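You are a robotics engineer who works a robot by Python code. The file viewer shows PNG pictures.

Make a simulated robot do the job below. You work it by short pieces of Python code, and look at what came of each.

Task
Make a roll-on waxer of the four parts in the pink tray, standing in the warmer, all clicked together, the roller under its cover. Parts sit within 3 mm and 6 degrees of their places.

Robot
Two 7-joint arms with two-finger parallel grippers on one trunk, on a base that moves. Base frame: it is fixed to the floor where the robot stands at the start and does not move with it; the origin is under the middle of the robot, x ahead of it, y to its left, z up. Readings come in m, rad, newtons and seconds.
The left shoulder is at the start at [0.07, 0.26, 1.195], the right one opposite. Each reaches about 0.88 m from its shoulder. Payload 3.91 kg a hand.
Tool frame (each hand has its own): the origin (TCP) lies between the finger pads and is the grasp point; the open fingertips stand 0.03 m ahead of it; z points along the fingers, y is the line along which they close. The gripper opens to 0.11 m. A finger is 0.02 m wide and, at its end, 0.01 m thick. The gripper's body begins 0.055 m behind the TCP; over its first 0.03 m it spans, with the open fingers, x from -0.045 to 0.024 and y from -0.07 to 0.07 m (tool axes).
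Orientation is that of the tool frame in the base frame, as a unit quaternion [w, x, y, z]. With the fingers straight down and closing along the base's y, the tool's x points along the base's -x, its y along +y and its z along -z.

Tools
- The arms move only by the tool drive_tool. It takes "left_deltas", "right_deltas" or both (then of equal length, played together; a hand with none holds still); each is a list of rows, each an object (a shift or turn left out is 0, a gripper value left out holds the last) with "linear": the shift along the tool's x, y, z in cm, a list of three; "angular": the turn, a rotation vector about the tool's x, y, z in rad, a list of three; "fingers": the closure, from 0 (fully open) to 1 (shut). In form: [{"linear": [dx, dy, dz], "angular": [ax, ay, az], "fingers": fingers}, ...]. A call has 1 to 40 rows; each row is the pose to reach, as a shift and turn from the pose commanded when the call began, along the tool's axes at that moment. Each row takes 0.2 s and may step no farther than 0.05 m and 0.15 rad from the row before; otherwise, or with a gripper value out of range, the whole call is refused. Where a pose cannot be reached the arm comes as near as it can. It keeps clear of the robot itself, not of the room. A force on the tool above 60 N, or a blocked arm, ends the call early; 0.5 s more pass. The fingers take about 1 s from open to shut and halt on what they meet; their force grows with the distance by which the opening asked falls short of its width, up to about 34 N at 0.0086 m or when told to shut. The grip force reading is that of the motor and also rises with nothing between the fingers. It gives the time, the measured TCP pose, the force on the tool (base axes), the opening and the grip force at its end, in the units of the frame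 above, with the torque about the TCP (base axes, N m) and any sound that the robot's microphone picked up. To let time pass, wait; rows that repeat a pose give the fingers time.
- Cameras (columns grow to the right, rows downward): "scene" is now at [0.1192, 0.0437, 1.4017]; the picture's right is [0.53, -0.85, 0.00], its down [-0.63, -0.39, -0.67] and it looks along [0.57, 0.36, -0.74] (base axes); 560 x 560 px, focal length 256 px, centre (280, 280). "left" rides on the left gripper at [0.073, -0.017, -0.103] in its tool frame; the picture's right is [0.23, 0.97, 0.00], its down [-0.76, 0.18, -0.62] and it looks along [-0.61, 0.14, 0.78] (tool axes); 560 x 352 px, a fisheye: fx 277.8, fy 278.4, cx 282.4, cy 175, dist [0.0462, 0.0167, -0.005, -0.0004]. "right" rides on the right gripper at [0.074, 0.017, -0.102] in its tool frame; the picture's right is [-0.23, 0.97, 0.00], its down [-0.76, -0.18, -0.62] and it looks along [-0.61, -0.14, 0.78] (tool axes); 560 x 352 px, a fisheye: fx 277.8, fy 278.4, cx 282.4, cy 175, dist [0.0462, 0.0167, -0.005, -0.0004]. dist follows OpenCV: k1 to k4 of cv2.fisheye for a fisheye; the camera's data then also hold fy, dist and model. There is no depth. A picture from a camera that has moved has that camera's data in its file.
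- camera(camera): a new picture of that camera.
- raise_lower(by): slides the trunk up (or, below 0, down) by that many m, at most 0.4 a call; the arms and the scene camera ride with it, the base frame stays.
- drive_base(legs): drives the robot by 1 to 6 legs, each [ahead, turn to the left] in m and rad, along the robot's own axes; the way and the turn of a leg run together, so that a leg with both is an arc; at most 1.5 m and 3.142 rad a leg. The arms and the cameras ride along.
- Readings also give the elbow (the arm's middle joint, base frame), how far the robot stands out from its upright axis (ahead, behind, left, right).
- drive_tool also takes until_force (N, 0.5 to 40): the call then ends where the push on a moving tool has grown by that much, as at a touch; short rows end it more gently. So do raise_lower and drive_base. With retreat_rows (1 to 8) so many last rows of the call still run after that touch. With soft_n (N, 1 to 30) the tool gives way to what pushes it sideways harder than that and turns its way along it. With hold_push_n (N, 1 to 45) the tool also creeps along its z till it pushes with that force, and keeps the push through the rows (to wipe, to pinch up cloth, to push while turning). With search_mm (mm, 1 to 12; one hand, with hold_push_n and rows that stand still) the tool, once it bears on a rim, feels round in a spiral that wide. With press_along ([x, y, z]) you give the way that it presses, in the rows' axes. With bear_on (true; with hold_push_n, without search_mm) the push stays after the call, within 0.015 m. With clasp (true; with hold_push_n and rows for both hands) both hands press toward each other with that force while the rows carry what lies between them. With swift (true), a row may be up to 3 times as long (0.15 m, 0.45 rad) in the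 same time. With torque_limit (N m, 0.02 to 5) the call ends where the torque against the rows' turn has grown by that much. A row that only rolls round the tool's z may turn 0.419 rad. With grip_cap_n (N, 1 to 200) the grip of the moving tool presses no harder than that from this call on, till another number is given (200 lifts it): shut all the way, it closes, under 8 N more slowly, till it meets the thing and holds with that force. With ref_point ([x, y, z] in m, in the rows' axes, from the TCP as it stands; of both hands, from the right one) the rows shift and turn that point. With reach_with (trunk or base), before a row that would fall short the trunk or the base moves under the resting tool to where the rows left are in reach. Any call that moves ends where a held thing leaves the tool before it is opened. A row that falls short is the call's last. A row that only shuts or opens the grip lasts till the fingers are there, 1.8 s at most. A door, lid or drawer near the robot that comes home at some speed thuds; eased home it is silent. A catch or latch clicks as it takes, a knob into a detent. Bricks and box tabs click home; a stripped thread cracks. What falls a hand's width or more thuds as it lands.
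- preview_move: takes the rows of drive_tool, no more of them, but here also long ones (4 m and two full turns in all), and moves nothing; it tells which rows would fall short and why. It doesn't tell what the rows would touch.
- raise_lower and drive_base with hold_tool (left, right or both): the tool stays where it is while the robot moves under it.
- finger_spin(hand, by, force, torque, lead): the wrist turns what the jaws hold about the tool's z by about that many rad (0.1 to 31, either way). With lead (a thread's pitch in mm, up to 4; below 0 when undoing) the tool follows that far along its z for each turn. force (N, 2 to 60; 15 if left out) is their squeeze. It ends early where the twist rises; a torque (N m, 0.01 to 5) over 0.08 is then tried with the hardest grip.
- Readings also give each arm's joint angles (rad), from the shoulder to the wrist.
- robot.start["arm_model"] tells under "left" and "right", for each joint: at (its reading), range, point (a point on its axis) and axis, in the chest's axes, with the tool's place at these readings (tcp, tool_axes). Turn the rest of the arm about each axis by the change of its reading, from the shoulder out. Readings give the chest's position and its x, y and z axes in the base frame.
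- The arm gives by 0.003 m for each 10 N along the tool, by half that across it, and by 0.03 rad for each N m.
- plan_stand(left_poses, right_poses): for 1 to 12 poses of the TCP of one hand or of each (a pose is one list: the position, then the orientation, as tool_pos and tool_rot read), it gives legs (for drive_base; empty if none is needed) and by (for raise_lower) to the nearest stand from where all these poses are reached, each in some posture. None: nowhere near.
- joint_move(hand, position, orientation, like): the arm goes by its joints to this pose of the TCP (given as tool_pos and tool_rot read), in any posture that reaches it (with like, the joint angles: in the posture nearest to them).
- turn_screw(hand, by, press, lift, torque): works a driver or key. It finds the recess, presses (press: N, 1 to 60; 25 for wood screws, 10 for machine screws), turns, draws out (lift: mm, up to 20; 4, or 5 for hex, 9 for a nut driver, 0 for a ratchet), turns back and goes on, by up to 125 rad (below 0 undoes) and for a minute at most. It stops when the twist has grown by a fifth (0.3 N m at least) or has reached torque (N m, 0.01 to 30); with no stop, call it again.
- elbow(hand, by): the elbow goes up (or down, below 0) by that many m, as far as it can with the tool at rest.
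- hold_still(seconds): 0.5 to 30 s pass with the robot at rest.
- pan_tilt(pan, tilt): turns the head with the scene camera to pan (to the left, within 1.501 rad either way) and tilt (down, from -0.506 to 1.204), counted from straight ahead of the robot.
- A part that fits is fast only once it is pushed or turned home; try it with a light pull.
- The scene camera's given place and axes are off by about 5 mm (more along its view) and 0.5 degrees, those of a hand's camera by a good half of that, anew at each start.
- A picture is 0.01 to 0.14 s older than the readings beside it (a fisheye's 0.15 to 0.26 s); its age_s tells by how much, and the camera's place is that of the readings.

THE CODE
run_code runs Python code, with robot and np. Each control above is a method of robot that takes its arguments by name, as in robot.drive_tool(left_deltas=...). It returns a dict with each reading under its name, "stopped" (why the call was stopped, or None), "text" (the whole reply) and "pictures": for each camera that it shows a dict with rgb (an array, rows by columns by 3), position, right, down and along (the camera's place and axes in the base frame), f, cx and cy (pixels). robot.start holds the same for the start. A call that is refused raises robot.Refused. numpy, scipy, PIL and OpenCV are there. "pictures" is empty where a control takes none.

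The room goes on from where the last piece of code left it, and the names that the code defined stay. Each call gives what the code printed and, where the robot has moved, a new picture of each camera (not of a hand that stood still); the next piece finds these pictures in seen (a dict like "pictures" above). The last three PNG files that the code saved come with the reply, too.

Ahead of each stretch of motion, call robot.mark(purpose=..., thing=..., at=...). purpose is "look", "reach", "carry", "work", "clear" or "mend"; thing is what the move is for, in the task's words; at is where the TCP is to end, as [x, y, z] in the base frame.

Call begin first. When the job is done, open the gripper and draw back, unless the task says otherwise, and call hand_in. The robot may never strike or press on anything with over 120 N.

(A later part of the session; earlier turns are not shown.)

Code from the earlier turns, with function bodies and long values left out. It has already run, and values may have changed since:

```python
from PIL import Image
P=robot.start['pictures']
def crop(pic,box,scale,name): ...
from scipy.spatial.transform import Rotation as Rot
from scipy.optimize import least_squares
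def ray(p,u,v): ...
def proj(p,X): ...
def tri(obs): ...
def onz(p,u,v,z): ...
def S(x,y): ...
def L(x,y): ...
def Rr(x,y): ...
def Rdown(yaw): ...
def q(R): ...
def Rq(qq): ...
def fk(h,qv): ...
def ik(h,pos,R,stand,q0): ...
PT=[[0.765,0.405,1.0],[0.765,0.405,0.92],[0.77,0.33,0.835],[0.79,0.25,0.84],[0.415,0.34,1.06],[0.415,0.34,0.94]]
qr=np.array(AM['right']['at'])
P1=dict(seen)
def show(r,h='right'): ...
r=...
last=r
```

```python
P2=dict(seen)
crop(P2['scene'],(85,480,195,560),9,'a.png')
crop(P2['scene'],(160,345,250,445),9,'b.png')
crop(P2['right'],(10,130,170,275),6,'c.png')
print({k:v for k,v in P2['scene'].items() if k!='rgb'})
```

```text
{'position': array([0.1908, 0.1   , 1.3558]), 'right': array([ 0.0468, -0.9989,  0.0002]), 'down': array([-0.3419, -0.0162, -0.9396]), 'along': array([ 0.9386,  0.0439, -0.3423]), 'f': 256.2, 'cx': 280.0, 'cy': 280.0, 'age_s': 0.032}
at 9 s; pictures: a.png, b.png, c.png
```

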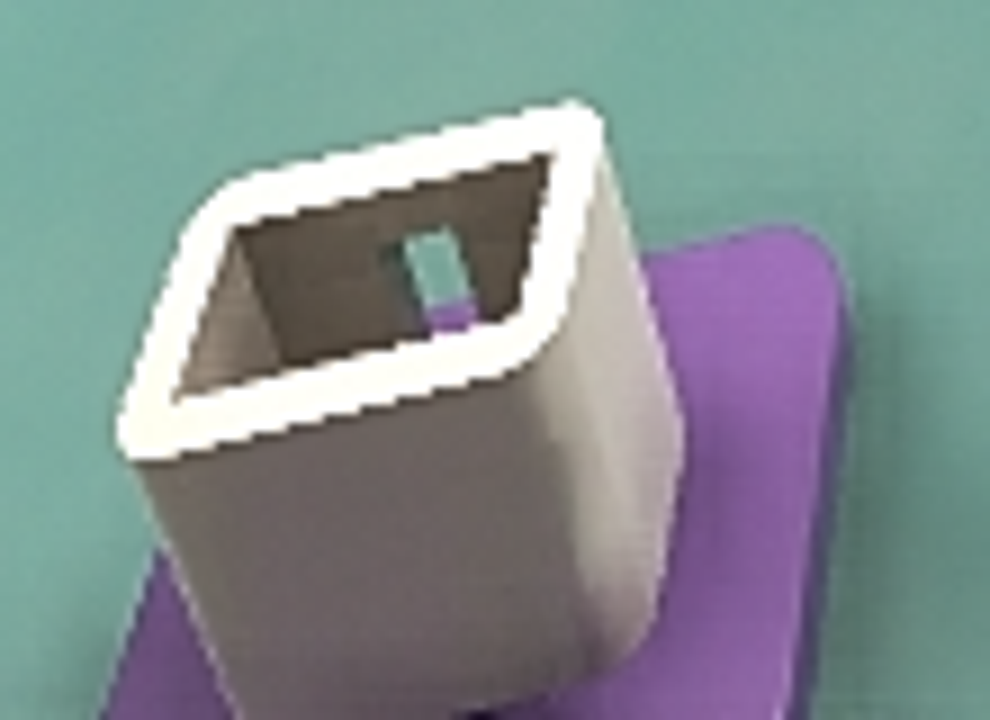

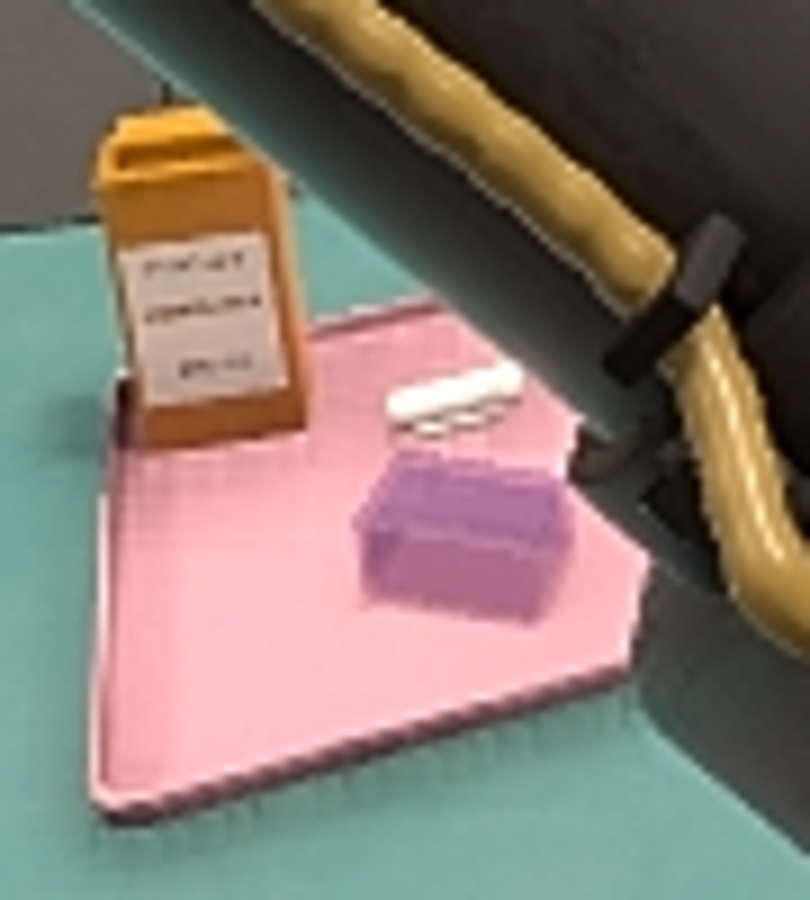

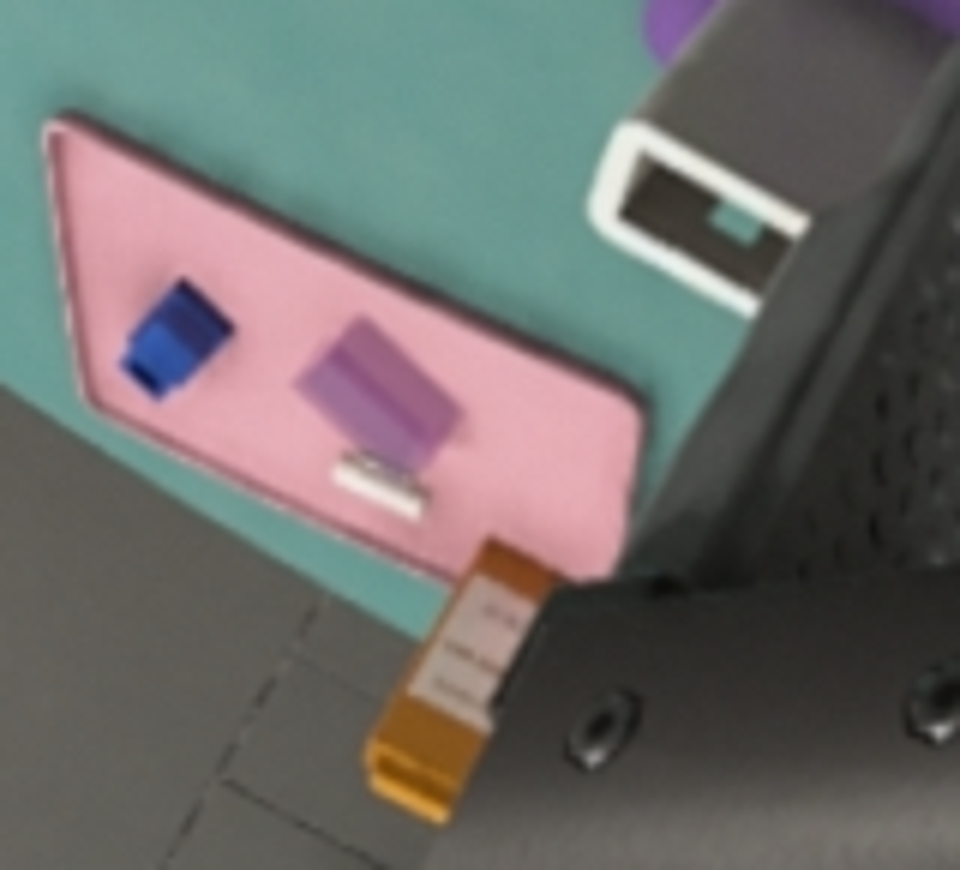

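```python
def C(p,box,s): return lambda x,y:(p,box[0]+x/s-.5,box[1]+y/s-.5)
A=C(P2['scene'],(85,480),9);B=C(P2['right'],(10,130),6);LL=C(P['left'],(170,0),8)
print(tri([S(195,643),Rr(715,560),LL(478,118),A(232,228)]))
print(tri([S(317,670),Rr(515,645),LL(165,158),A(555,152),B(617,216)]))
print(tri([S(288,718),Rr(500,535),A(520,315),B(645,152)]))
print(tri([S(163,690),Rr(705,450),A(175,402)]))
print('head',onz(*B(178,340),0.818))
from scipy.interpolate import CubicSpline, PchipInterpolator
def pose(r,h='right'): return np.array(r[h+'_tool_pos']),Rq(r[h+'_tool_rot'])
def yawof(R): 
    y=R.as_matrix()[:,1];return np.arctan2(-y[0],y[1])
cmd=[*pose(last)]; fing=[0.0]; LOG=[]
def mkrows(way,R1=None,gap=None,v=0.035,w=0.12,n=None,hold=0):
    p0,R0=cmd; R1=R0 if R1 is None else R1
    pts=np.array([p0]+[np.array(x,float) for x in way]);d=np.r_[0,np.cumsum(np.linalg.norm(np.diff(pts,axis=0),axis=1)+1e-7)]
    sp=PchipInterpolator(d/d[-1],pts);rv=(R0.inv()*R1).as_rotvec()
    if n is None: n=int(max(2,np.ceil(1.25*d[-1]/v),np.ceil(1.25*np.linalg.norm(rv)/w)))
    tt=(np.arange(n)+.5)/n;vel=np.minimum(1,np.minimum(tt,1-tt)/0.2);s=np.cumsum(vel)/vel.sum()
    f1=fing[0] if gap is None else 1-gap/0.11
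    rows=[]
    for si in list(s)+[1.0]*hold:
        row={'linear':(R0.inv().apply(sp(min(si,1))-p0)*100).tolist(),'angular':(rv*si).tolist()}
        if gap is not None: row['fingers']=float(np.clip(fing[0]+(f1-fing[0])*min(1,si*1.3),0,1))
        rows.append(row)
    return rows,pts[-1],R1,f1
def go(way,R1=None,gap=None,v=0.035,w=0.12,n=None,hold=0,quiet=False,**kw):
    global last
    rows,p1,R1,f1=mkrows(way,R1,gap,v,w,n,hold)
    r=robot.drive_tool(right_deltas=rows,**kw);last=r;fing[0]=f1
    pm,Rm=pose(r)
    if r['stopped'] or 'hold_push_n' in kw or 'soft_n' in kw: cmd[:]=[pm,R1]
    else: cmd[:]=[p1,R1]
    LOG.append((p1,R1,pm,Rm))
    if not quiet: show(r)
    print('  err mm',((pm-p1)*1000).round(1),'rot mrad',((Rm*R1.inv()).as_rotvec()*1000).round(1))
    return r
def prev(way,R1=None,**k):
    print(robot.preview_move(right_deltas=mkrows(way,R1,**k)[0])['text'])
prev([[0.30,0.36,1.05],[0.412,0.35,0.985]],Rdown(-1.31))
```

```text
(array([0.4224, 0.3669, 0.906 ]), [0.0033, 0.006, 0.0011, 0.0025])
(array([0.4353, 0.319 , 0.9053]), [0.0029, 0.0055, 0.0023, 0.0031, 0.0035])
(array([0.4111, 0.3133, 0.9057]), [0.0035, 0.005, 0.0045, 0.0029])
(array([0.3864, 0.3437, 0.9311]), [0.0007, 0.004, 0.0033])
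head [0.7511 0.2295 0.818 ]
every row is in reach
at 9 s; pictures: scene
```

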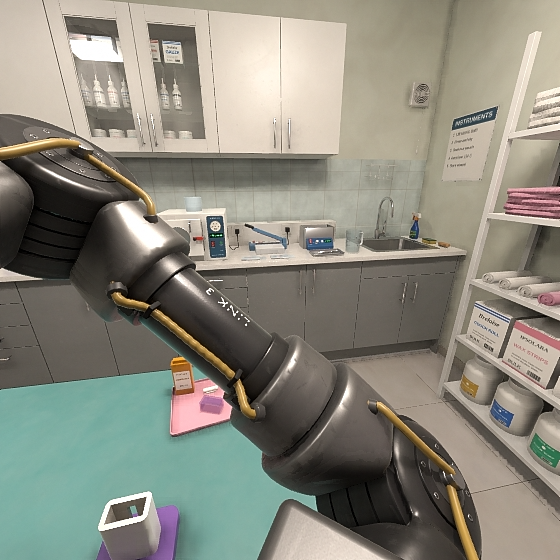

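```python
V={}
def snap(name):
    a=robot.camera(camera='right');b=robot.camera(camera='scene')
    V[name]={'right':a['pictures']['right'],'scene':b['pictures']['scene'],'pose':pose(last),'cmd':list(cmd),'gap':last['right_finger_gap']}
robot.mark(purpose='reach',thing='wax cartridge',at=[0.765,0.403,0.925])
r=go([[0.35,0.35,1.01]],Rdown(-0.15),hold=1);snap('w1')
r=go([[0.417,0.343,0.98]],Rdown(-1.31),hold=1);snap('w2')
crop(V['w1']['right'],(0,0,560,352),2,'a.png');crop(V['w2']['right'],(0,0,560,352),2,'b.png')
```

```text
t 12.6 stop None
  tool_pos [0.3513, 0.3509, 1.0107]
  tool_rot [-0.002, 0.074, 0.997, 0.0]
  force [0.5, 0.0, 0.3]
  ft_torque [-0.01, 0.02, 0.01]
  finger_gap 0.1099
  grip_force 0.0
  joint angles [2.232, 0.389, -1.761, 2.262, -1.218, 0.513, -1.489]
  right joints allow a turn about the tool's z of: [4.363, -1.396]
  robot x, y, heading: [0.0755, 0.0492, 1.166]
  chest position: [0.0754, 0.0502, 1.1048]
  err mm [1.3 0.9 0.7] rot mrad [0.3 4.  1.8]
t 15.6 stop None
  tool_pos [0.4179, 0.3447, 0.9805]
  tool_rot [0.001, 0.608, 0.794, -0.003]
  force [0.4, 0.6, 0.6]
  ft_torque [0.0, 0.01, 0.01]
  finger_gap 0.1099
  grip_force 0.0
  joint angles [2.222, 0.536, -1.915, 2.278, -1.21, 0.429, -0.518]
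  right joints allow a turn about the tool's z of: [3.491, -2.443]
  robot x, y, heading: [0.0755, 0.0492, 1.166]
  chest position: [0.0754, 0.0502, 1.1051]
  err mm [0.9 1.7 0.5] rot mrad [-6.   2.1  3. ]
at 16 s; pictures: scene, right, a.png, b.png
```

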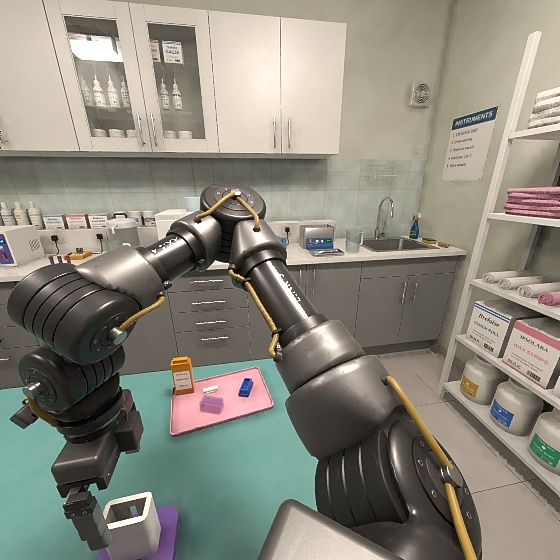

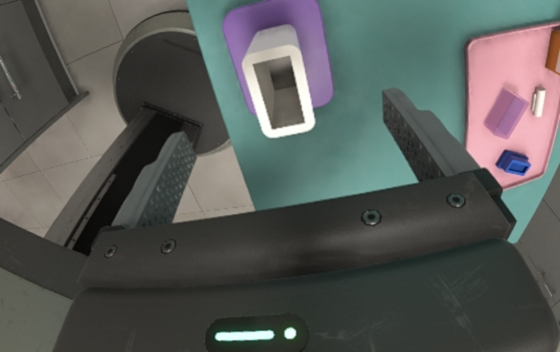

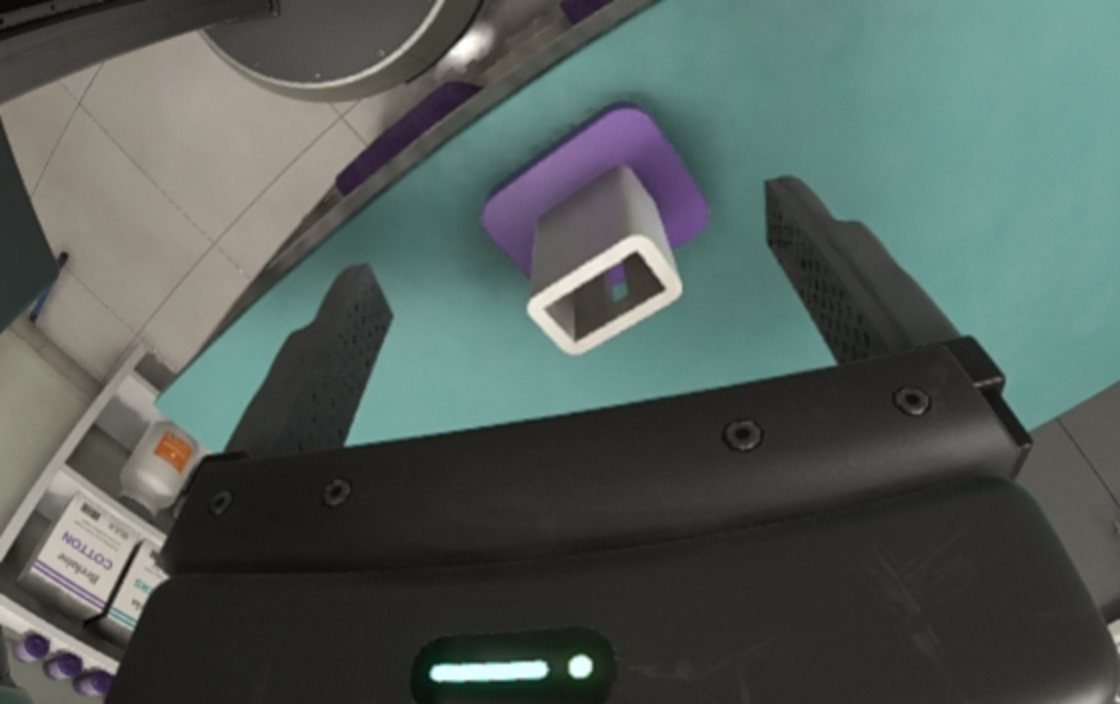

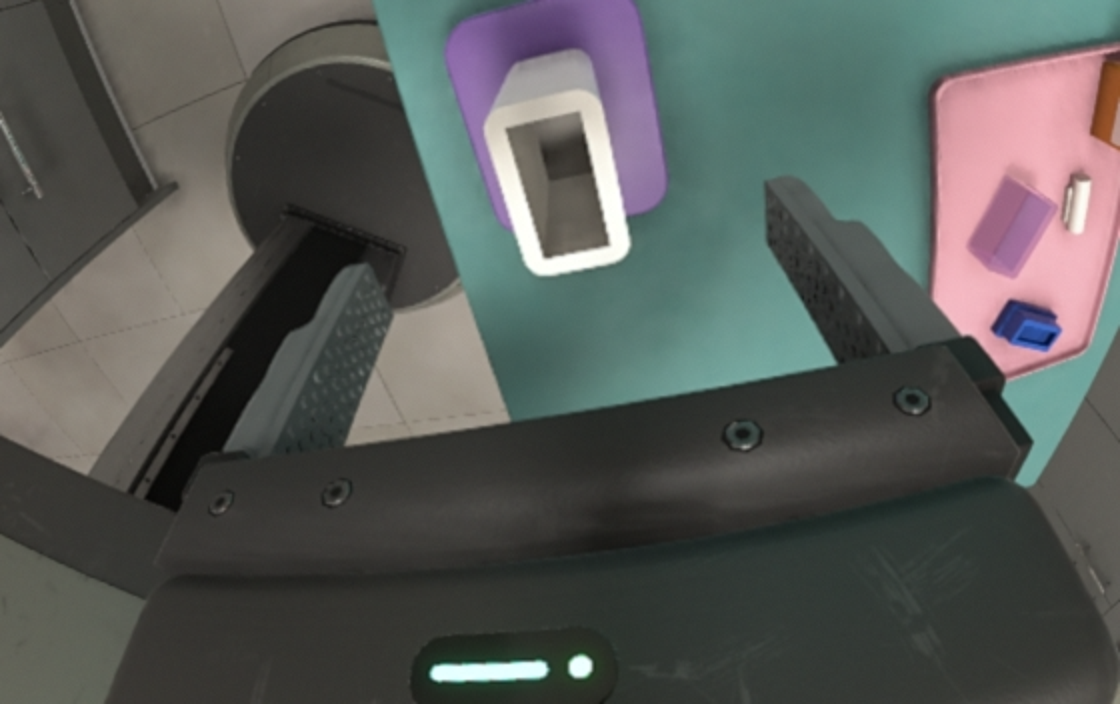

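```python
from PIL import ImageDraw
def tile(items,name):
    ims=[]
    for it in items:
        p,box,s=it[:3]
        a=np.asarray(p['rgb']).astype(np.uint8)
        if len(it)>4 and it[4]: a=(255*(a/255.)**it[4]).astype(np.uint8)
        im=Image.fromarray(a).crop(box);im=im.resize((im.width*s,im.height*s),Image.BICUBIC)
        if len(it)>3 and it[3] is not None:
            d=ImageDraw.Draw(im)
            for poly in it[3]:
                uv=(proj(p,np.array(poly))+.5-box[:2])*s
                if len(uv)==1: d.ellipse([uv[0,0]-3,uv[0,1]-3,uv[0,0]+3,uv[0,1]+3],outline=(255,0,0))
                else: d.line([tuple(x) for x in uv],fill=(255,0,0),width=1)
        ims.append(im)
    W=Image.new('RGB',(sum(i.width for i in ims),max(i.height for i in ims)));x=0
    for i in ims: W.paste(i,(x,0));x+=i.width
    W.save(name)
tile([(V['w1']['right'],(255,105,350,190),10)],'a.png')
tile([(V['w2']['right'],(230,40,330,145),9)],'b.png')
p,R=V['w2']['pose']
tips=[[p+R.apply([x,y,0.03])] for x in(-.01,.01) for y in(-.055,.055)]
tile([(V['w2']['right'],(145,120,205,200),9,tips,0.7),(V['w2']['right'],(372,78,432,158),9,tips,0.6)],'c.png')
```

```text
at 16 s; pictures: a.png, b.png, c.png
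```

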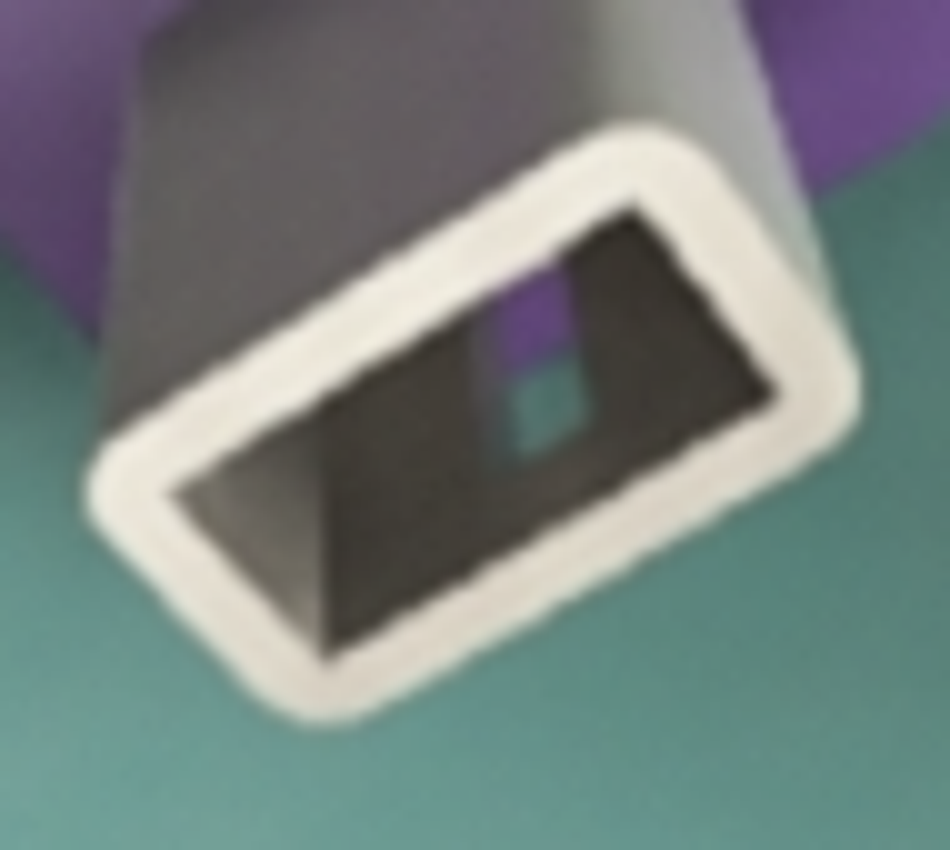

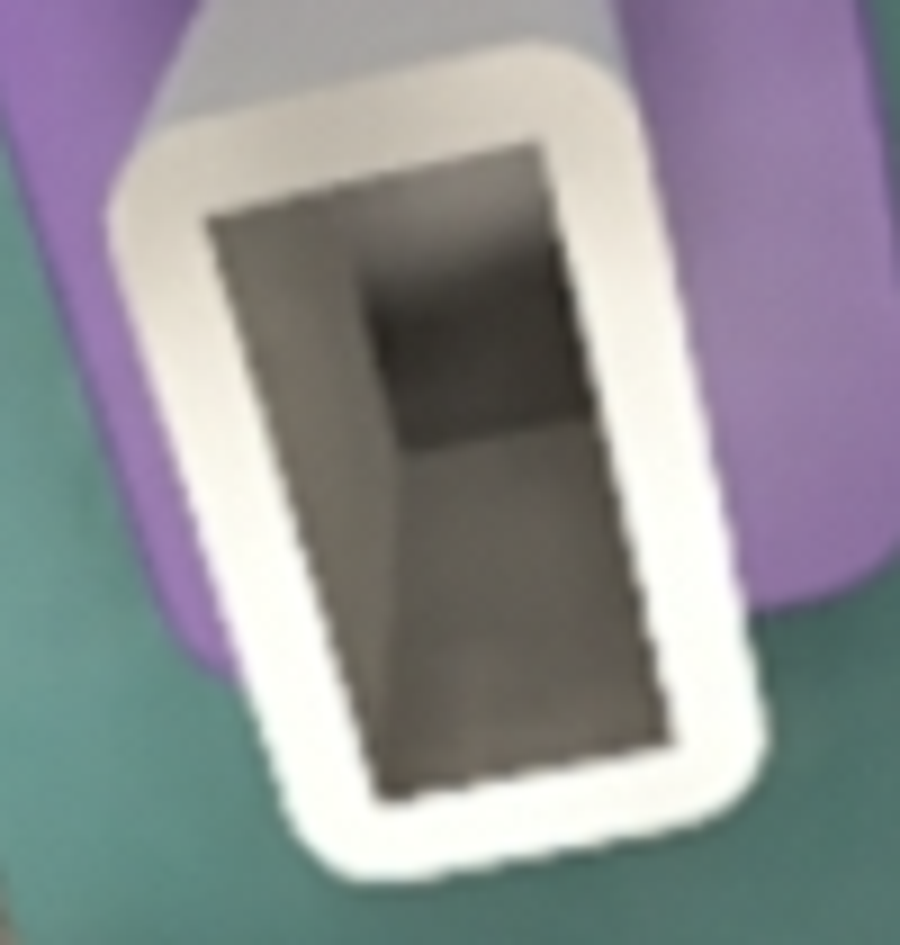

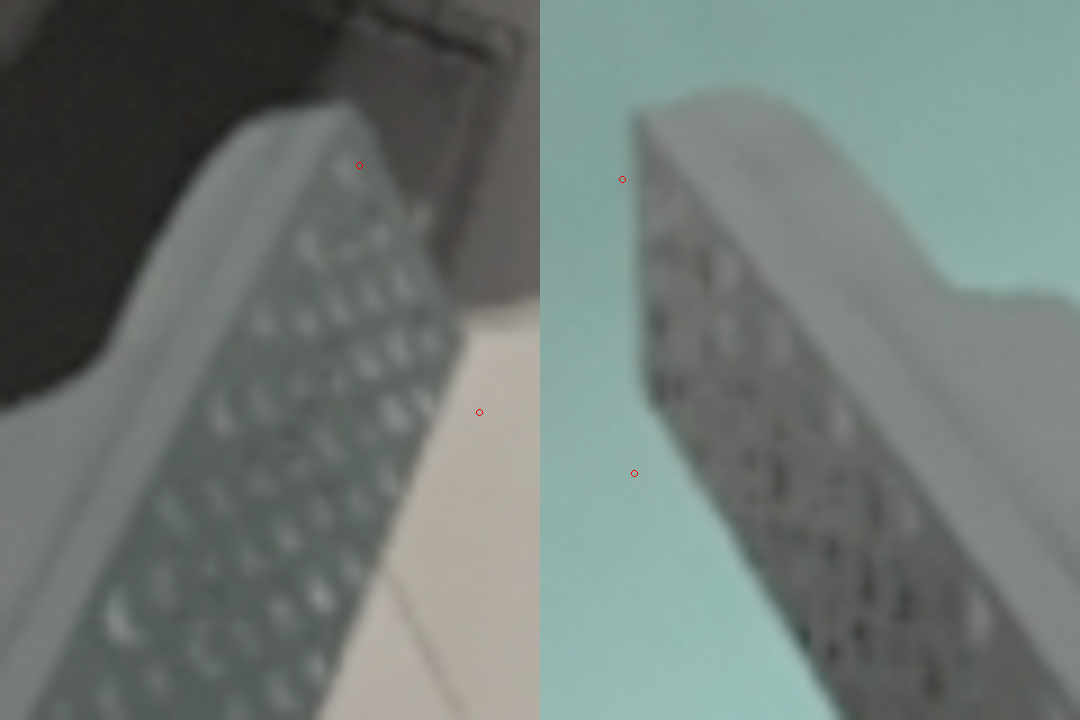

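```python
def adj(p,d):
    M=np.array([p['right'],p['down'],p['along']]).T
    U,_,Vt=np.linalg.svd(M);M=U@Vt
    M2=M@Rot.from_rotvec(d[3:6]).as_matrix();o=dict(p)
    o['position']=np.array(p['position'])+M@d[:3];o['right'],o['down'],o['along']=M2.T;return o
W1=C(V['w1']['right'],(255,105),10);W2=C(V['w2']['right'],(230,40),9)
FL=C(V['w2']['right'],(145,120),9);FR=C(V['w2']['right'],(372-60,78),9)
# (camera, obs, (s_normal, s_long))
WO=[('r',W1(165,495),(-1,-1)),('r',W1(635,198),(-1,1)),('r',W1(782,398),(1,1)),('r',W1(325,665),(1,-1)),
('r',W2(205,218),(-1,1)),('r',W2(540,140),(1,1)),('r',W2(678,742),(1,-1)),('r',W2(382,806),(-1,-1)),
('r',Rr(715,560),(1,1)),('r',Rr(515,645),(1,-1)),('r',Rr(500,535),(-1,-1)),('r',Rr(705,450),(-1,1)),
('r',B(617,216),(1,-1)),('r',B(645,152),(-1,-1)),
('s',S(195,643),(1,1)),('s',S(317,670),(1,-1)),('s',S(288,718),(-1,-1)),('s',S(163,690),(-1,1)),
('s',A(232,228),(1,1)),('s',A(555,152),(1,-1)),('s',A(520,315),(-1,-1)),('s',A(175,402),(-1,1)),
('l',LL(478,118),(1,1)),('l',LL(165,158),(1,-1))]
FO=[(FL(350,100),(1,-1)),(FL(468,335),(-1,-1)),(FR(635,110),(1,1)),(FR(643,392),(-1,1))]
def boxpt(c,yaw,n,l,z=0): return np.array(c)+[n*np.cos(yaw)-l*np.sin(yaw),n*np.sin(yaw)+l*np.cos(yaw),z]
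def res(x,usef=True):
    D={'r':x[:6],'s':x[6:12],'l':x[12:18]};w=x[18:24];f=x[24:27];o=[]
    for c,(p,u,v),(a,b) in WO:
        o+=list((proj(adj(p,D[c]),boxpt(w[:3],w[3],a*w[4]/2,b*w[5]/2))[0]-[u,v])/0.7)
    pp,R=V['w2']['pose']
    if usef:
      for (p,u,v),(a,b) in FO:
        o+=list((proj(adj(p,D['r']),pp+R.apply([a*f[0],b*f[1],f[2]]))[0]-[u,v])/0.5)
    o+=list(x[:3]/.003)+list(x[3:6]/.005)+list(x[6:9]/.006)+list(x[9:12]/.009)+list(x[12:15]/.003)+list(x[15:18]/.005)
    o+=[(f[0]-.01)/.002,(f[1]-.055)/.0007,(f[2]-.03)/.003]
    return np.array(o)
x0=np.r_[np.zeros(18),.417,.34,.906,.26,.024,.052,.01,.055,.03]
for uf in(False,True):
    s=least_squares(res,x0,args=(uf,));sd=np.sqrt(np.diag(np.linalg.inv(s.jac.T@s.jac)))
    print(s.x[:6],sd[:6]);print(s.x[6:18]);print(s.x[18:],sd[18:]);print(s.fun.round(1))
X=s.x
```

```text
[ 0.0031  0.0033  0.0017 -0.0016 -0.0054  0.0007] [0.0009 0.0019 0.0022 0.0038 0.0025 0.0016]
[-0.0009  0.0008 -0.0023 -0.0015 -0.0026  0.0012  0.0025 -0.0005  0.0013
 -0.0003  0.0025  0.002 ]
[0.4182 0.3431 0.9028 0.2665 0.0247 0.0508 0.01   0.055  0.03  ] [0.0005 0.0004 0.0029 0.0063 0.0004 0.0004 0.002  0.0007 0.003 ]
[ 0.8 -0.2 -0.1  0.2  0.2 -0.4  0.9 -0.2  0.3  0.2 -0.3  0.2 -0.4  0.4
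 -0.2 -0.3  0.2 -0.1 -0.3  0.1 -0.4  0.3  0.1  0.  -0.3  0.4 -0.9 -0.7
 -1.2 -0.6  0.2  0.1  1.1  0.7 -0.3 -0.1  0.1 -0.5  0.6 -0.2 -0.1  0.6
 -0.5  0.  -0.4  0.3  0.7 -0.3  1.   1.1  0.6 -0.3 -1.1  0.1 -0.2  0.1
 -0.4 -0.2 -0.3  0.1  0.8 -0.2  0.4 -0.1  0.5  0.4  0.   0.   0. ]
[-0.0001  0.0046  0.0024  0.0025  0.0014 -0.0004] [0.0004 0.0013 0.0017 0.003  0.0019 0.0013]
[-0.0014  0.0011 -0.0029 -0.0015 -0.0032  0.0007  0.0021 -0.0016  0.0007
  0.001   0.0021  0.0019]
[0.4164 0.3426 0.9045 0.2702 0.0245 0.0503 0.0094 0.0551 0.0302] [0.0003 0.0003 0.0021 0.0061 0.0003 0.0004 0.0002 0.0004 0.0021]
[ 1.6 -1.1  0.9 -1.   1.1 -1.5  1.7 -1.   0.7  1.   0.1  1.  -0.2  1.2
 -0.   0.5  0.   0.1  0.1  0.2 -0.   0.5 -0.   0.4 -1.   0.2 -1.4 -1.1
 -1.2 -0.6  0.1  0.1  1.1  0.7 -0.2 -0.1  0.2 -0.4  0.4 -0.2 -0.2  0.5
 -0.3  0.  -0.6  0.2  0.8 -0.3  0.1  0.3 -1.1  0.9 -1.1 -0.5 -0.1 -0.6
 -0.   1.5  0.8  0.5  0.3 -0.1 -0.2  0.2 -0.5 -0.2 -0.4  0.1  0.7 -0.5
  0.2  0.2  0.4  0.4 -0.3  0.1  0.1]
at 16 s; pictures: none, as the robot has not moved
```

```python
robot.mark(purpose='reach',thing='wax cartridge',at=[0.765,0.403,0.925])
r=go([[0.67,0.38,0.98]],Rdown(-1.31),gap=0.075,hold=1);snap('c1')
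r=go([[0.764,0.403,0.965]],Rdown(-1.31),gap=0.05,hold=2);snap('c2')
crop(V['c1']['right'],(0,0,560,352),2,'a.png');crop(V['c2']['right'],(0,0,560,352),2,'b.png')
```

```text
t 18.0 stop None
  tool_pos [0.6722, 0.3811, 0.9803]
  tool_rot [0.0, 0.609, 0.793, -0.003]
  force [0.2, 0.7, -0.2]
  ft_torque [-0.02, 0.01, -0.03]
  finger_gap 0.076
  grip_force 0.1
  joint angles [2.244, 0.744, -2.295, 1.574, -1.342, 0.48, -1.529]
  right joints allow a turn about the tool's z of: [4.538, -1.571]
  robot x, y, heading: [0.0755, 0.0492, 1.166]
  chest position: [0.0754, 0.0501, 1.1048]
  err mm [2.2 1.1 0.3] rot mrad [-4.8  3.7  0.2]
t 19.6 stop None
  tool_pos [0.7629, 0.4034, 0.9669]
  tool_rot [0.0, 0.609, 0.794, 0.001]
  force [-0.3, 0.5, -0.1]
  ft_torque [-0.01, 0.01, -0.01]
  finger_gap 0.0499
  grip_force 0.1
  joint angles [2.126, 0.646, -2.442, 1.103, -1.309, 0.614, -1.892]
  right joints allow a turn about the tool's z of: [4.887, -1.047]
  robot x, y, heading: [0.0755, 0.0492, 1.166]
  chest position: [0.0754, 0.0502, 1.1048]
  err mm [-1.1  0.4  1.9] rot mrad [ 1.6 -1.2  1.4]
at 20 s; pictures: scene, right, a.png, b.png
```

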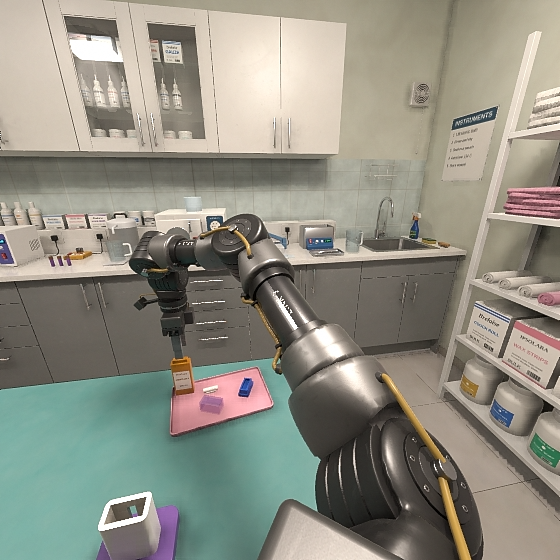

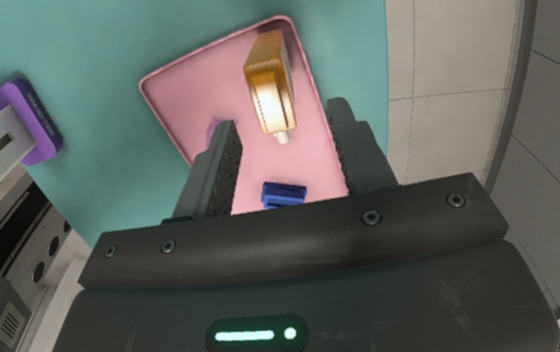

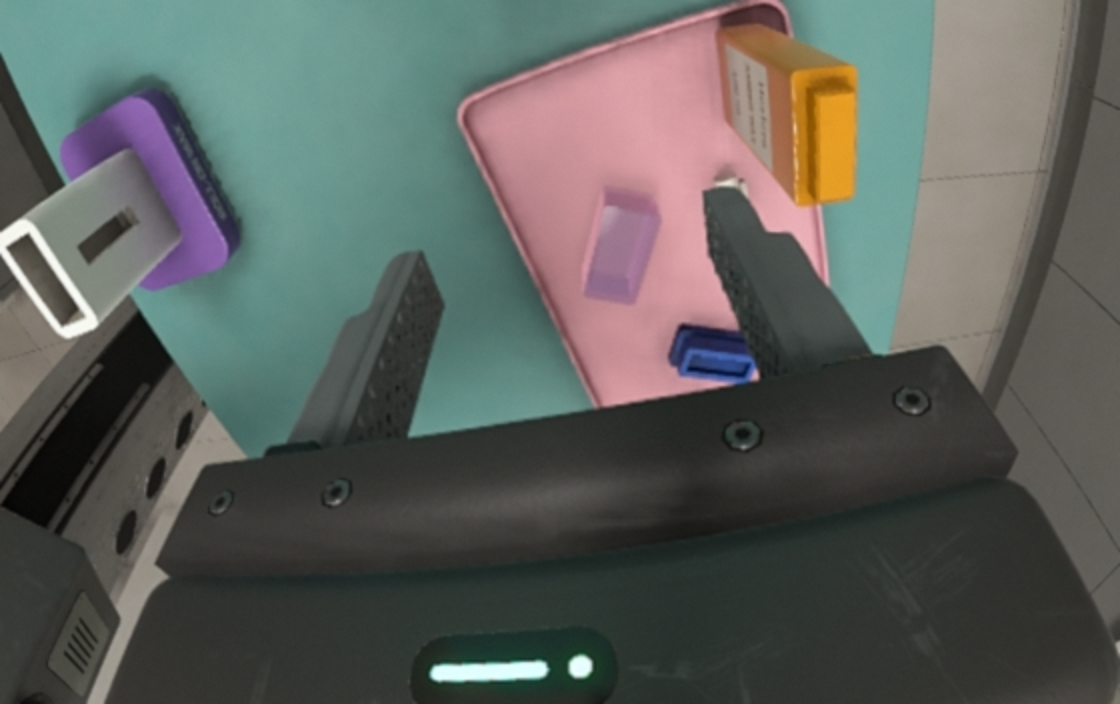

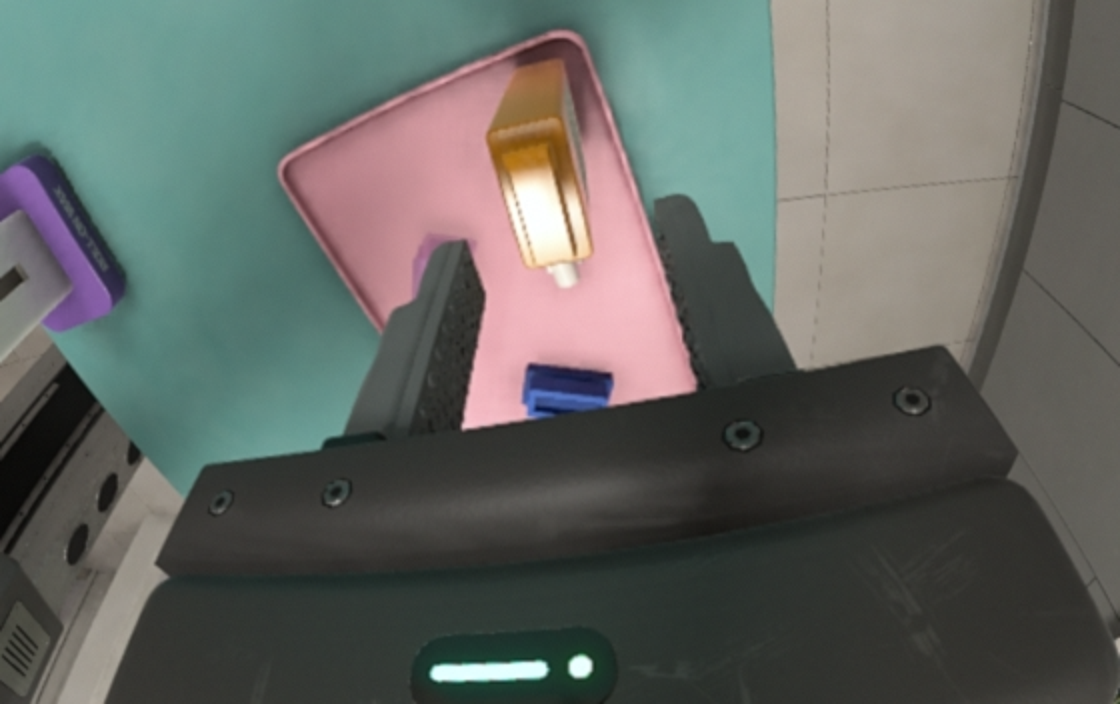

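```python
tile([(V['c1']['right'],(350,5,440,110),8),(V['c2']['right'],(232,22,308,150),8)],'a.png')
tile([(V['c1']['right'],(0,100,60,175),10),(V['c1']['right'],(280,80,390,200),8)],'b.png')
tile([(V['c2']['right'],(205,110,255,170),10,None,.7),(V['c2']['right'],(315,88,365,148),10,None,.7),(V['c1']['right'],(185,115,235,175),10,None,.7)],'c.png')
```

```text
at 20 s; pictures: a.png, b.png, c.png
```

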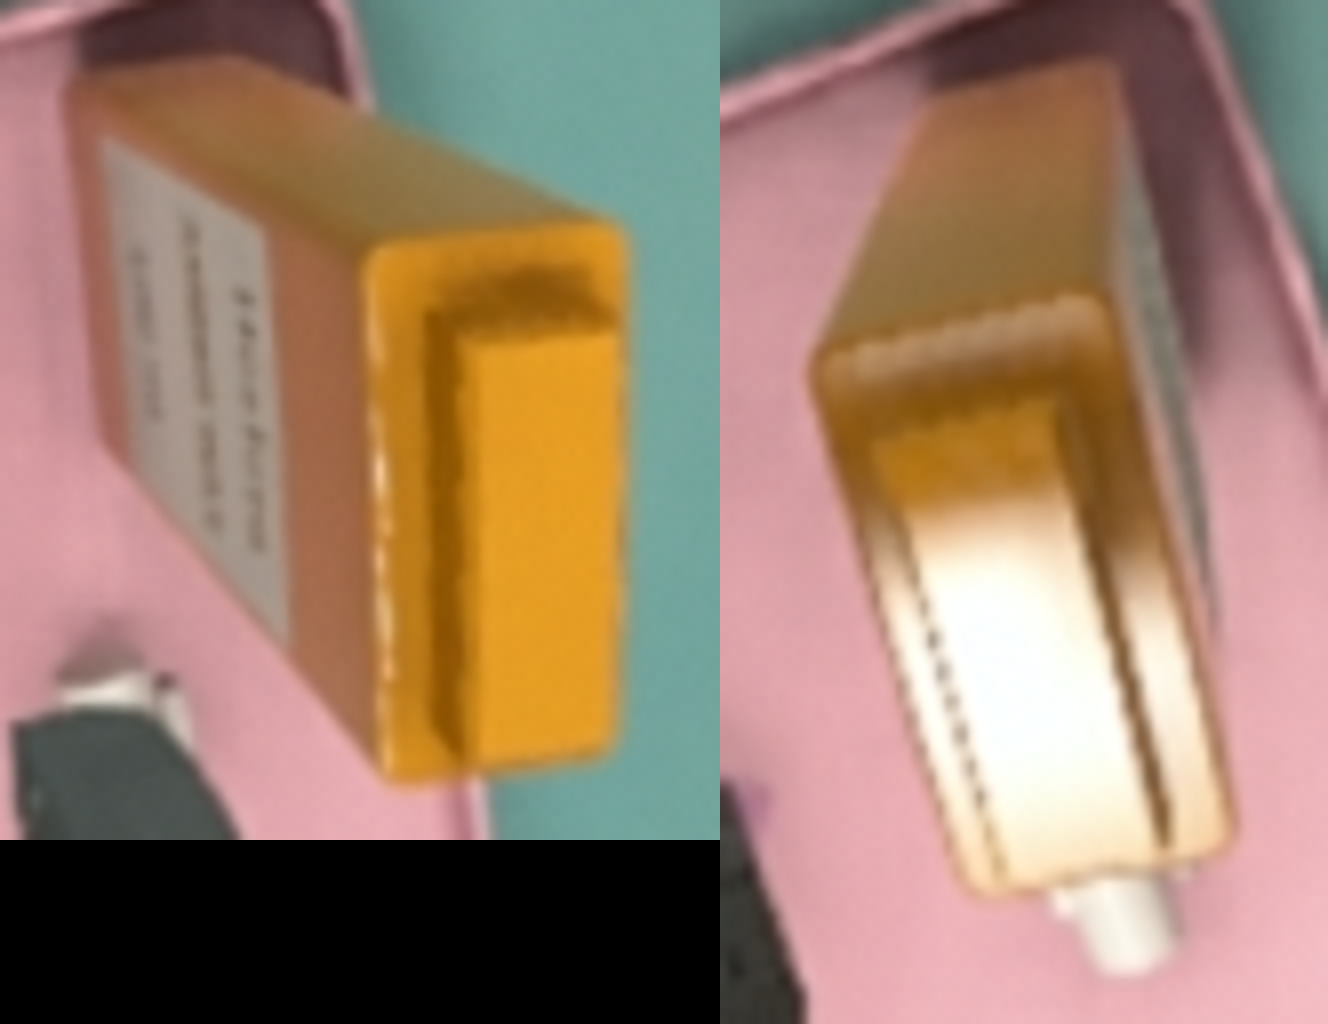

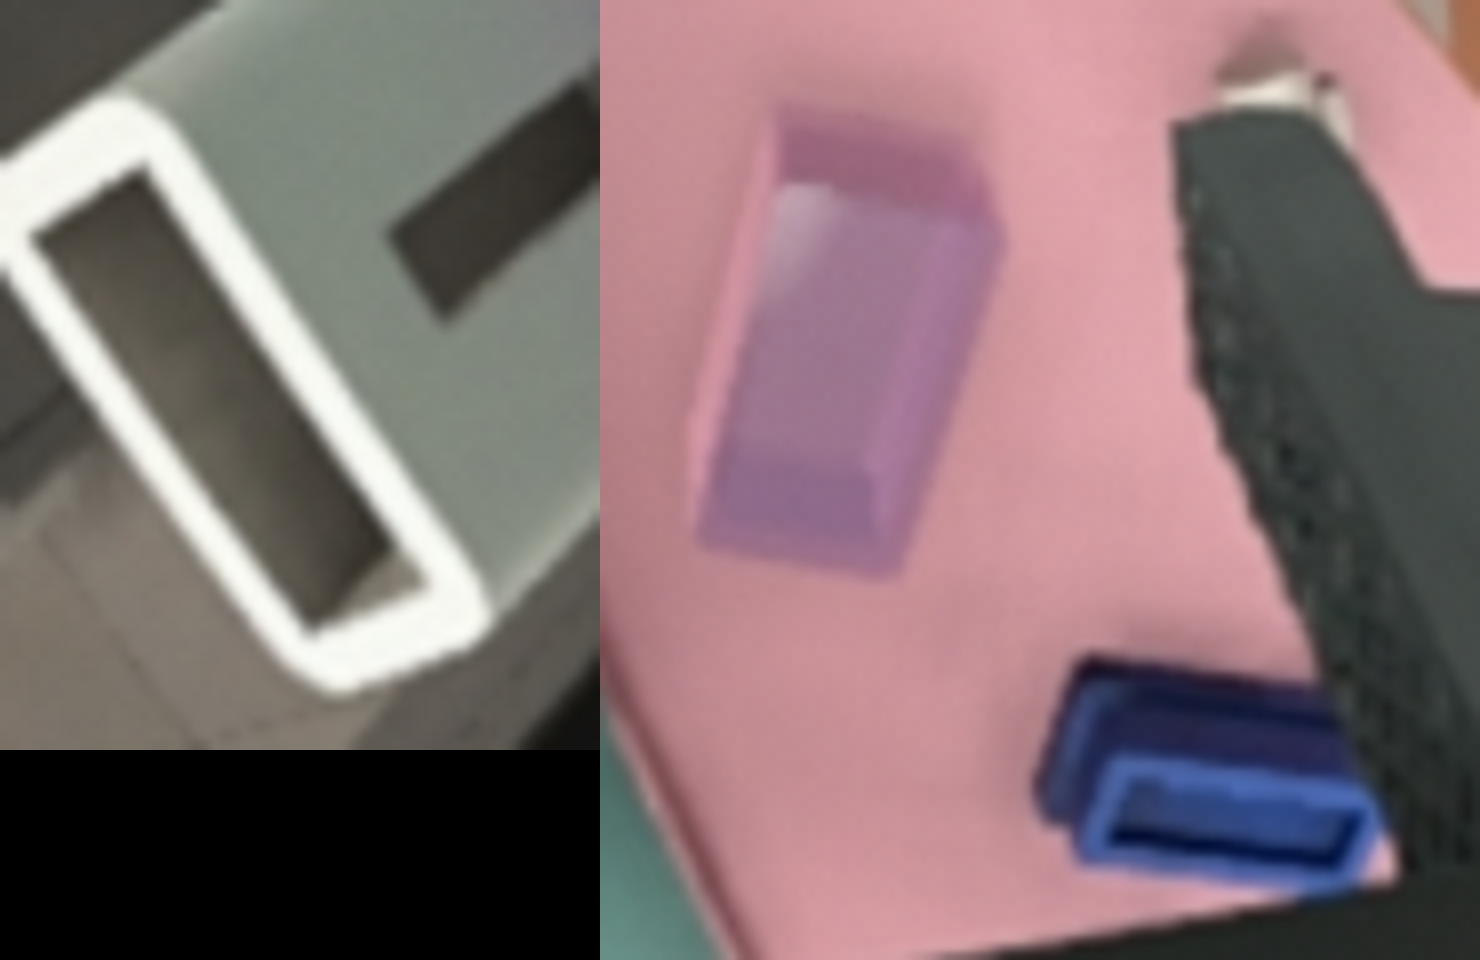

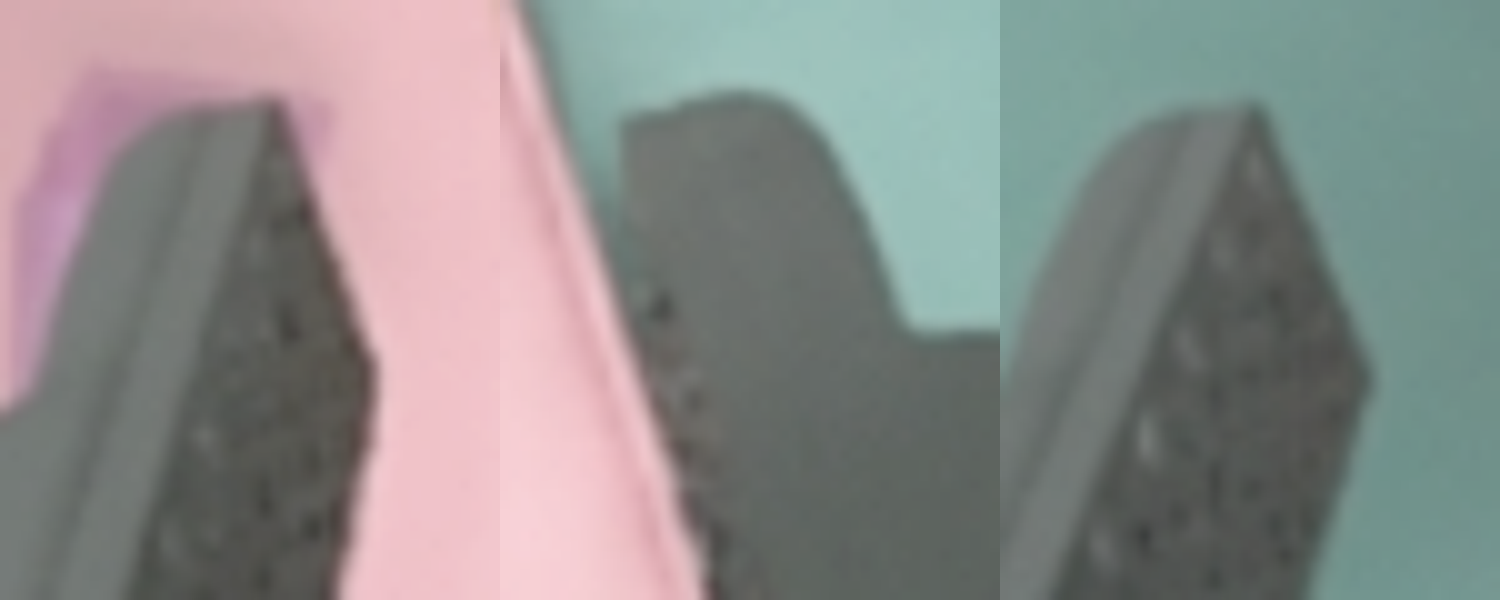

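```python
PAR={};OBS=[];VID={}
def par(n,v,sd): PAR[n]=[np.array(v,float),np.array(v,float),np.array(sd,float)*np.ones(len(v))]
par('r',np.zeros(6),[.003]*3+[.005]*3);par('l',np.zeros(6),[.003]*3+[.005]*3);par('s',np.zeros(6),[.006]*3+[.009]*3)
par('f',[.0095,0,.03],[.001,.0005,.002])
def camof(p): return 's' if p.get('model')!='fisheye' else ('l' if p is P['left'] else 'r')
def ob(o,fn,sd=0.6,rigid=False):
    p=o[0];k=None
    if not rigid:
        if id(p) not in VID: VID[id(p)]='v%d'%len(VID);par(VID[id(p)],np.zeros(6),[.0005]*3+[.0015]*3)
        k=VID[id(p)]
    OBS.append((p,np.array(o[1:]),fn,sd,k))
def cal(p,g=None,own=True):
    g=g or G
    d=g[camof(p)]
    if own and id(p) in VID and VID[id(p)] in g: d=d+g[VID[id(p)]]
    return adj(p,d)
def solve(showp=()):
    global G
    names=list(PAR);ix=np.cumsum([0]+[len(PAR[n][0]) for n in names])
    pri=np.concatenate([PAR[n][1] for n in names]);sd=np.concatenate([PAR[n][2] for n in names])
    def un(x): return {n:x[ix[i]:ix[i+1]] for i,n in enumerate(names)}
    def f(x):
        g=un(x);o=[];cc={}
        for p,uv,fn,s_,k in OBS:
            key=(id(p),k)
            if key not in cc: cc[key]=cal(p,g,k is not None)
            o.append((proj(cc[key],fn(g))[0]-uv)/s_)
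        return np.r_[np.ravel(o),(x-pri)/sd]
    s=least_squares(f,np.concatenate([PAR[n][0] for n in names]),x_scale=np.minimum(sd,.01),max_nfev=12)
    G=un(s.x);SD=un(np.sqrt(np.diag(np.linalg.inv(s.jac.T@s.jac))))
    for n in names: PAR[n][0]=G[n].copy()
    rr=s.fun[:2*len(OBS)].reshape(-1,2)
    print('rms',rr.std().round(2),'big',[(i,rr[i].round(1).tolist()) for i in range(len(rr)) if abs(rr[i]).max()>2])
    for n in showp: print(n,G[n],'+-',SD[n])
def rect(n,a,b): return lambda g: boxpt(g[n][:3],g[n][3],a*g[n][4]/2,b*g[n][5]/2)
def rect2(n,m,a,b): return lambda g: boxpt(np.r_[g[n][:2],g[m][0]],g[n][3],a*g[m][1]/2,b*g[m][2]/2)
def rectz(n,m,a,b): return lambda g: boxpt(np.r_[g[n][:2],g[m][0]],g[n][3],a*g[n][4]/2,b*g[n][5]/2)
def tip(v,a,b): return lambda g: V[v]['pose'][0]+V[v]['pose'][1].apply([a*g['f'][0],b*(V[v]['gap']/2+g['f'][1]),g['f'][2]])
par('W',[.417,.343,.905,.27,.0245,.05],1);par('Wf',[.82],1)
for c,o,(a,b) in WO: ob(o,rect('W',a,b),0.5)
ob(W2(402,455),rectz('W','Wf',-1,-1))
for o,(a,b) in FO: ob(o,tip('w2',a,b),.5,True)
T=C(V['c1']['right'],(0,100),10)
for o,ab in [(T(28,235),(-1,1)),(T(143,165),(1,1)),(T(430,585),(1,-1)),(T(308,637),(-1,-1))]: ob(o,rect('W',*ab))
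T=C(V['c2']['right'],(205,110),10);ob(T(280,97),tip('c2',1,-1),.5,True);ob(T(380,375),tip('c2',-1,-1),.7,True)
T=C(V['c2']['right'],(265,88),10);ob(T(618,120),tip('c2',1,1),.5,True)
par('K',[.763,.403,.905,.26,.023,.049],1);par('Kn',[.913,.014,.04],1);par('floor',[.803],1)
T=C(V['c1']['right'],(350,5),8)
for o,ab in [(T(362,247),(-1,1)),(T(628,218),(1,1)),(T(385,790),(-1,-1))]: ob(o,rect('K',*ab),1)
for o,ab in [(T(465,345),(-1,1)),(T(620,330),(1,1)),(T(470,768),(-1,-1)),(T(615,750),(1,-1))]: ob(o,rect2('K','Kn',*ab),1)
for o,ab in [(T(63,80),(-1,1)),(T(238,52),(1,1)),(T(100,440),(-1,-1))]: ob(o,rectz('K','floor',*ab),1)
T=C(V['c2']['right'],(232-90,22),8)
for o,ab in [(T(803,355),(-1,1)),(T(1110,283),(1,1)),(T(967,903),(-1,-1)),(T(1243,852),(1,-1))]: ob(o,rect('K',*ab),.8)
for o,ab in [(T(870,440),(-1,1)),(T(1055,398),(1,1))]: ob(o,rect2('K','Kn',*ab),1)
for o,ab in [(T(930,95),(-1,1)),(T(1115,55),(1,1))]: ob(o,rectz('K','floor',*ab),1)
T=C(P2['scene'],(160,345),9)
for o,ab in [(T(138,450),(-1,1)),(T(307,428),(-1,-1))]: ob(o,rectz('K','floor',*ab),.7)
ob(T(93,188),rect('K',-1,1),.7)
for o,ab in [(S(518,333),(-1,1)),(S(608,347),(-1,-1)),(L(645,497),(-1,-1)),(L(797,492),(-1,1))]: ob(o,rectz('K','floor',*ab),.7)
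solve(['r','s','f','W','Wf','K','Kn','floor'])
def wire(c,yaw,a,b,z0,z1=None):
    def ring(z):
        cs=[boxpt([c[0],c[1],z],yaw,i*a/2,j*b/2) for i,j in[(-1,-1),(-1,1),(1,1),(1,-1),(-1,-1)]]
        return np.concatenate([np.linspace(cs[i],cs[i+1],6) for i in range(4)])
    o=[ring(z0)]
    if z1 is not None:
        o.append(ring(z1));o+=[np.linspace(o[0][i],o[1][i],6) for i in(0,6,12,18)]
    return o
K=G['K'];Kn=G['Kn'];ws=wire(K,K[3],K[4],K[5],K[2],G['floor'][0])+wire(K,K[3],Kn[1],Kn[2],K[2],Kn[0])
tile([(cal(V['c1']['right']),(350,5,440,110),8,ws),(cal(V['c2']['right']),(232,22,308,150),8,ws)],'a.png')
```

```text
rms 0.82 big [(25, [3.0, -0.8]), (28, [2.0, -0.5]), (33, [-3.0, 0.3]), (35, [-4.0, 0.8])]
r [-0.0014  0.0041  0.0009 -0.0023  0.0048 -0.0023] +- [0.0003 0.001  0.0013 0.0027 0.0017 0.0014]
s [ 0.0016 -0.0008 -0.0031 -0.0029 -0.0087  0.0026] +- [0.0026 0.0034 0.0016 0.0046 0.0036 0.0044]
f [0.0094 0.0006 0.0306] +- [0.0001 0.0002 0.0016]
W [0.4159 0.3429 0.9059 0.2734 0.0245 0.0504] +- [0.0004 0.0004 0.0017 0.0043 0.0002 0.0003]
Wf [0.8292] +- [0.0026]
K [0.7567 0.407  0.9094 0.2593 0.023  0.0486] +- [0.0005 0.0006 0.0019 0.0069 0.0004 0.0005]
Kn [0.9183 0.0134 0.0373] +- [0.0019 0.0005 0.0006]
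floor [0.8042] +- [0.0023]
at 20 s; pictures: a.png
```

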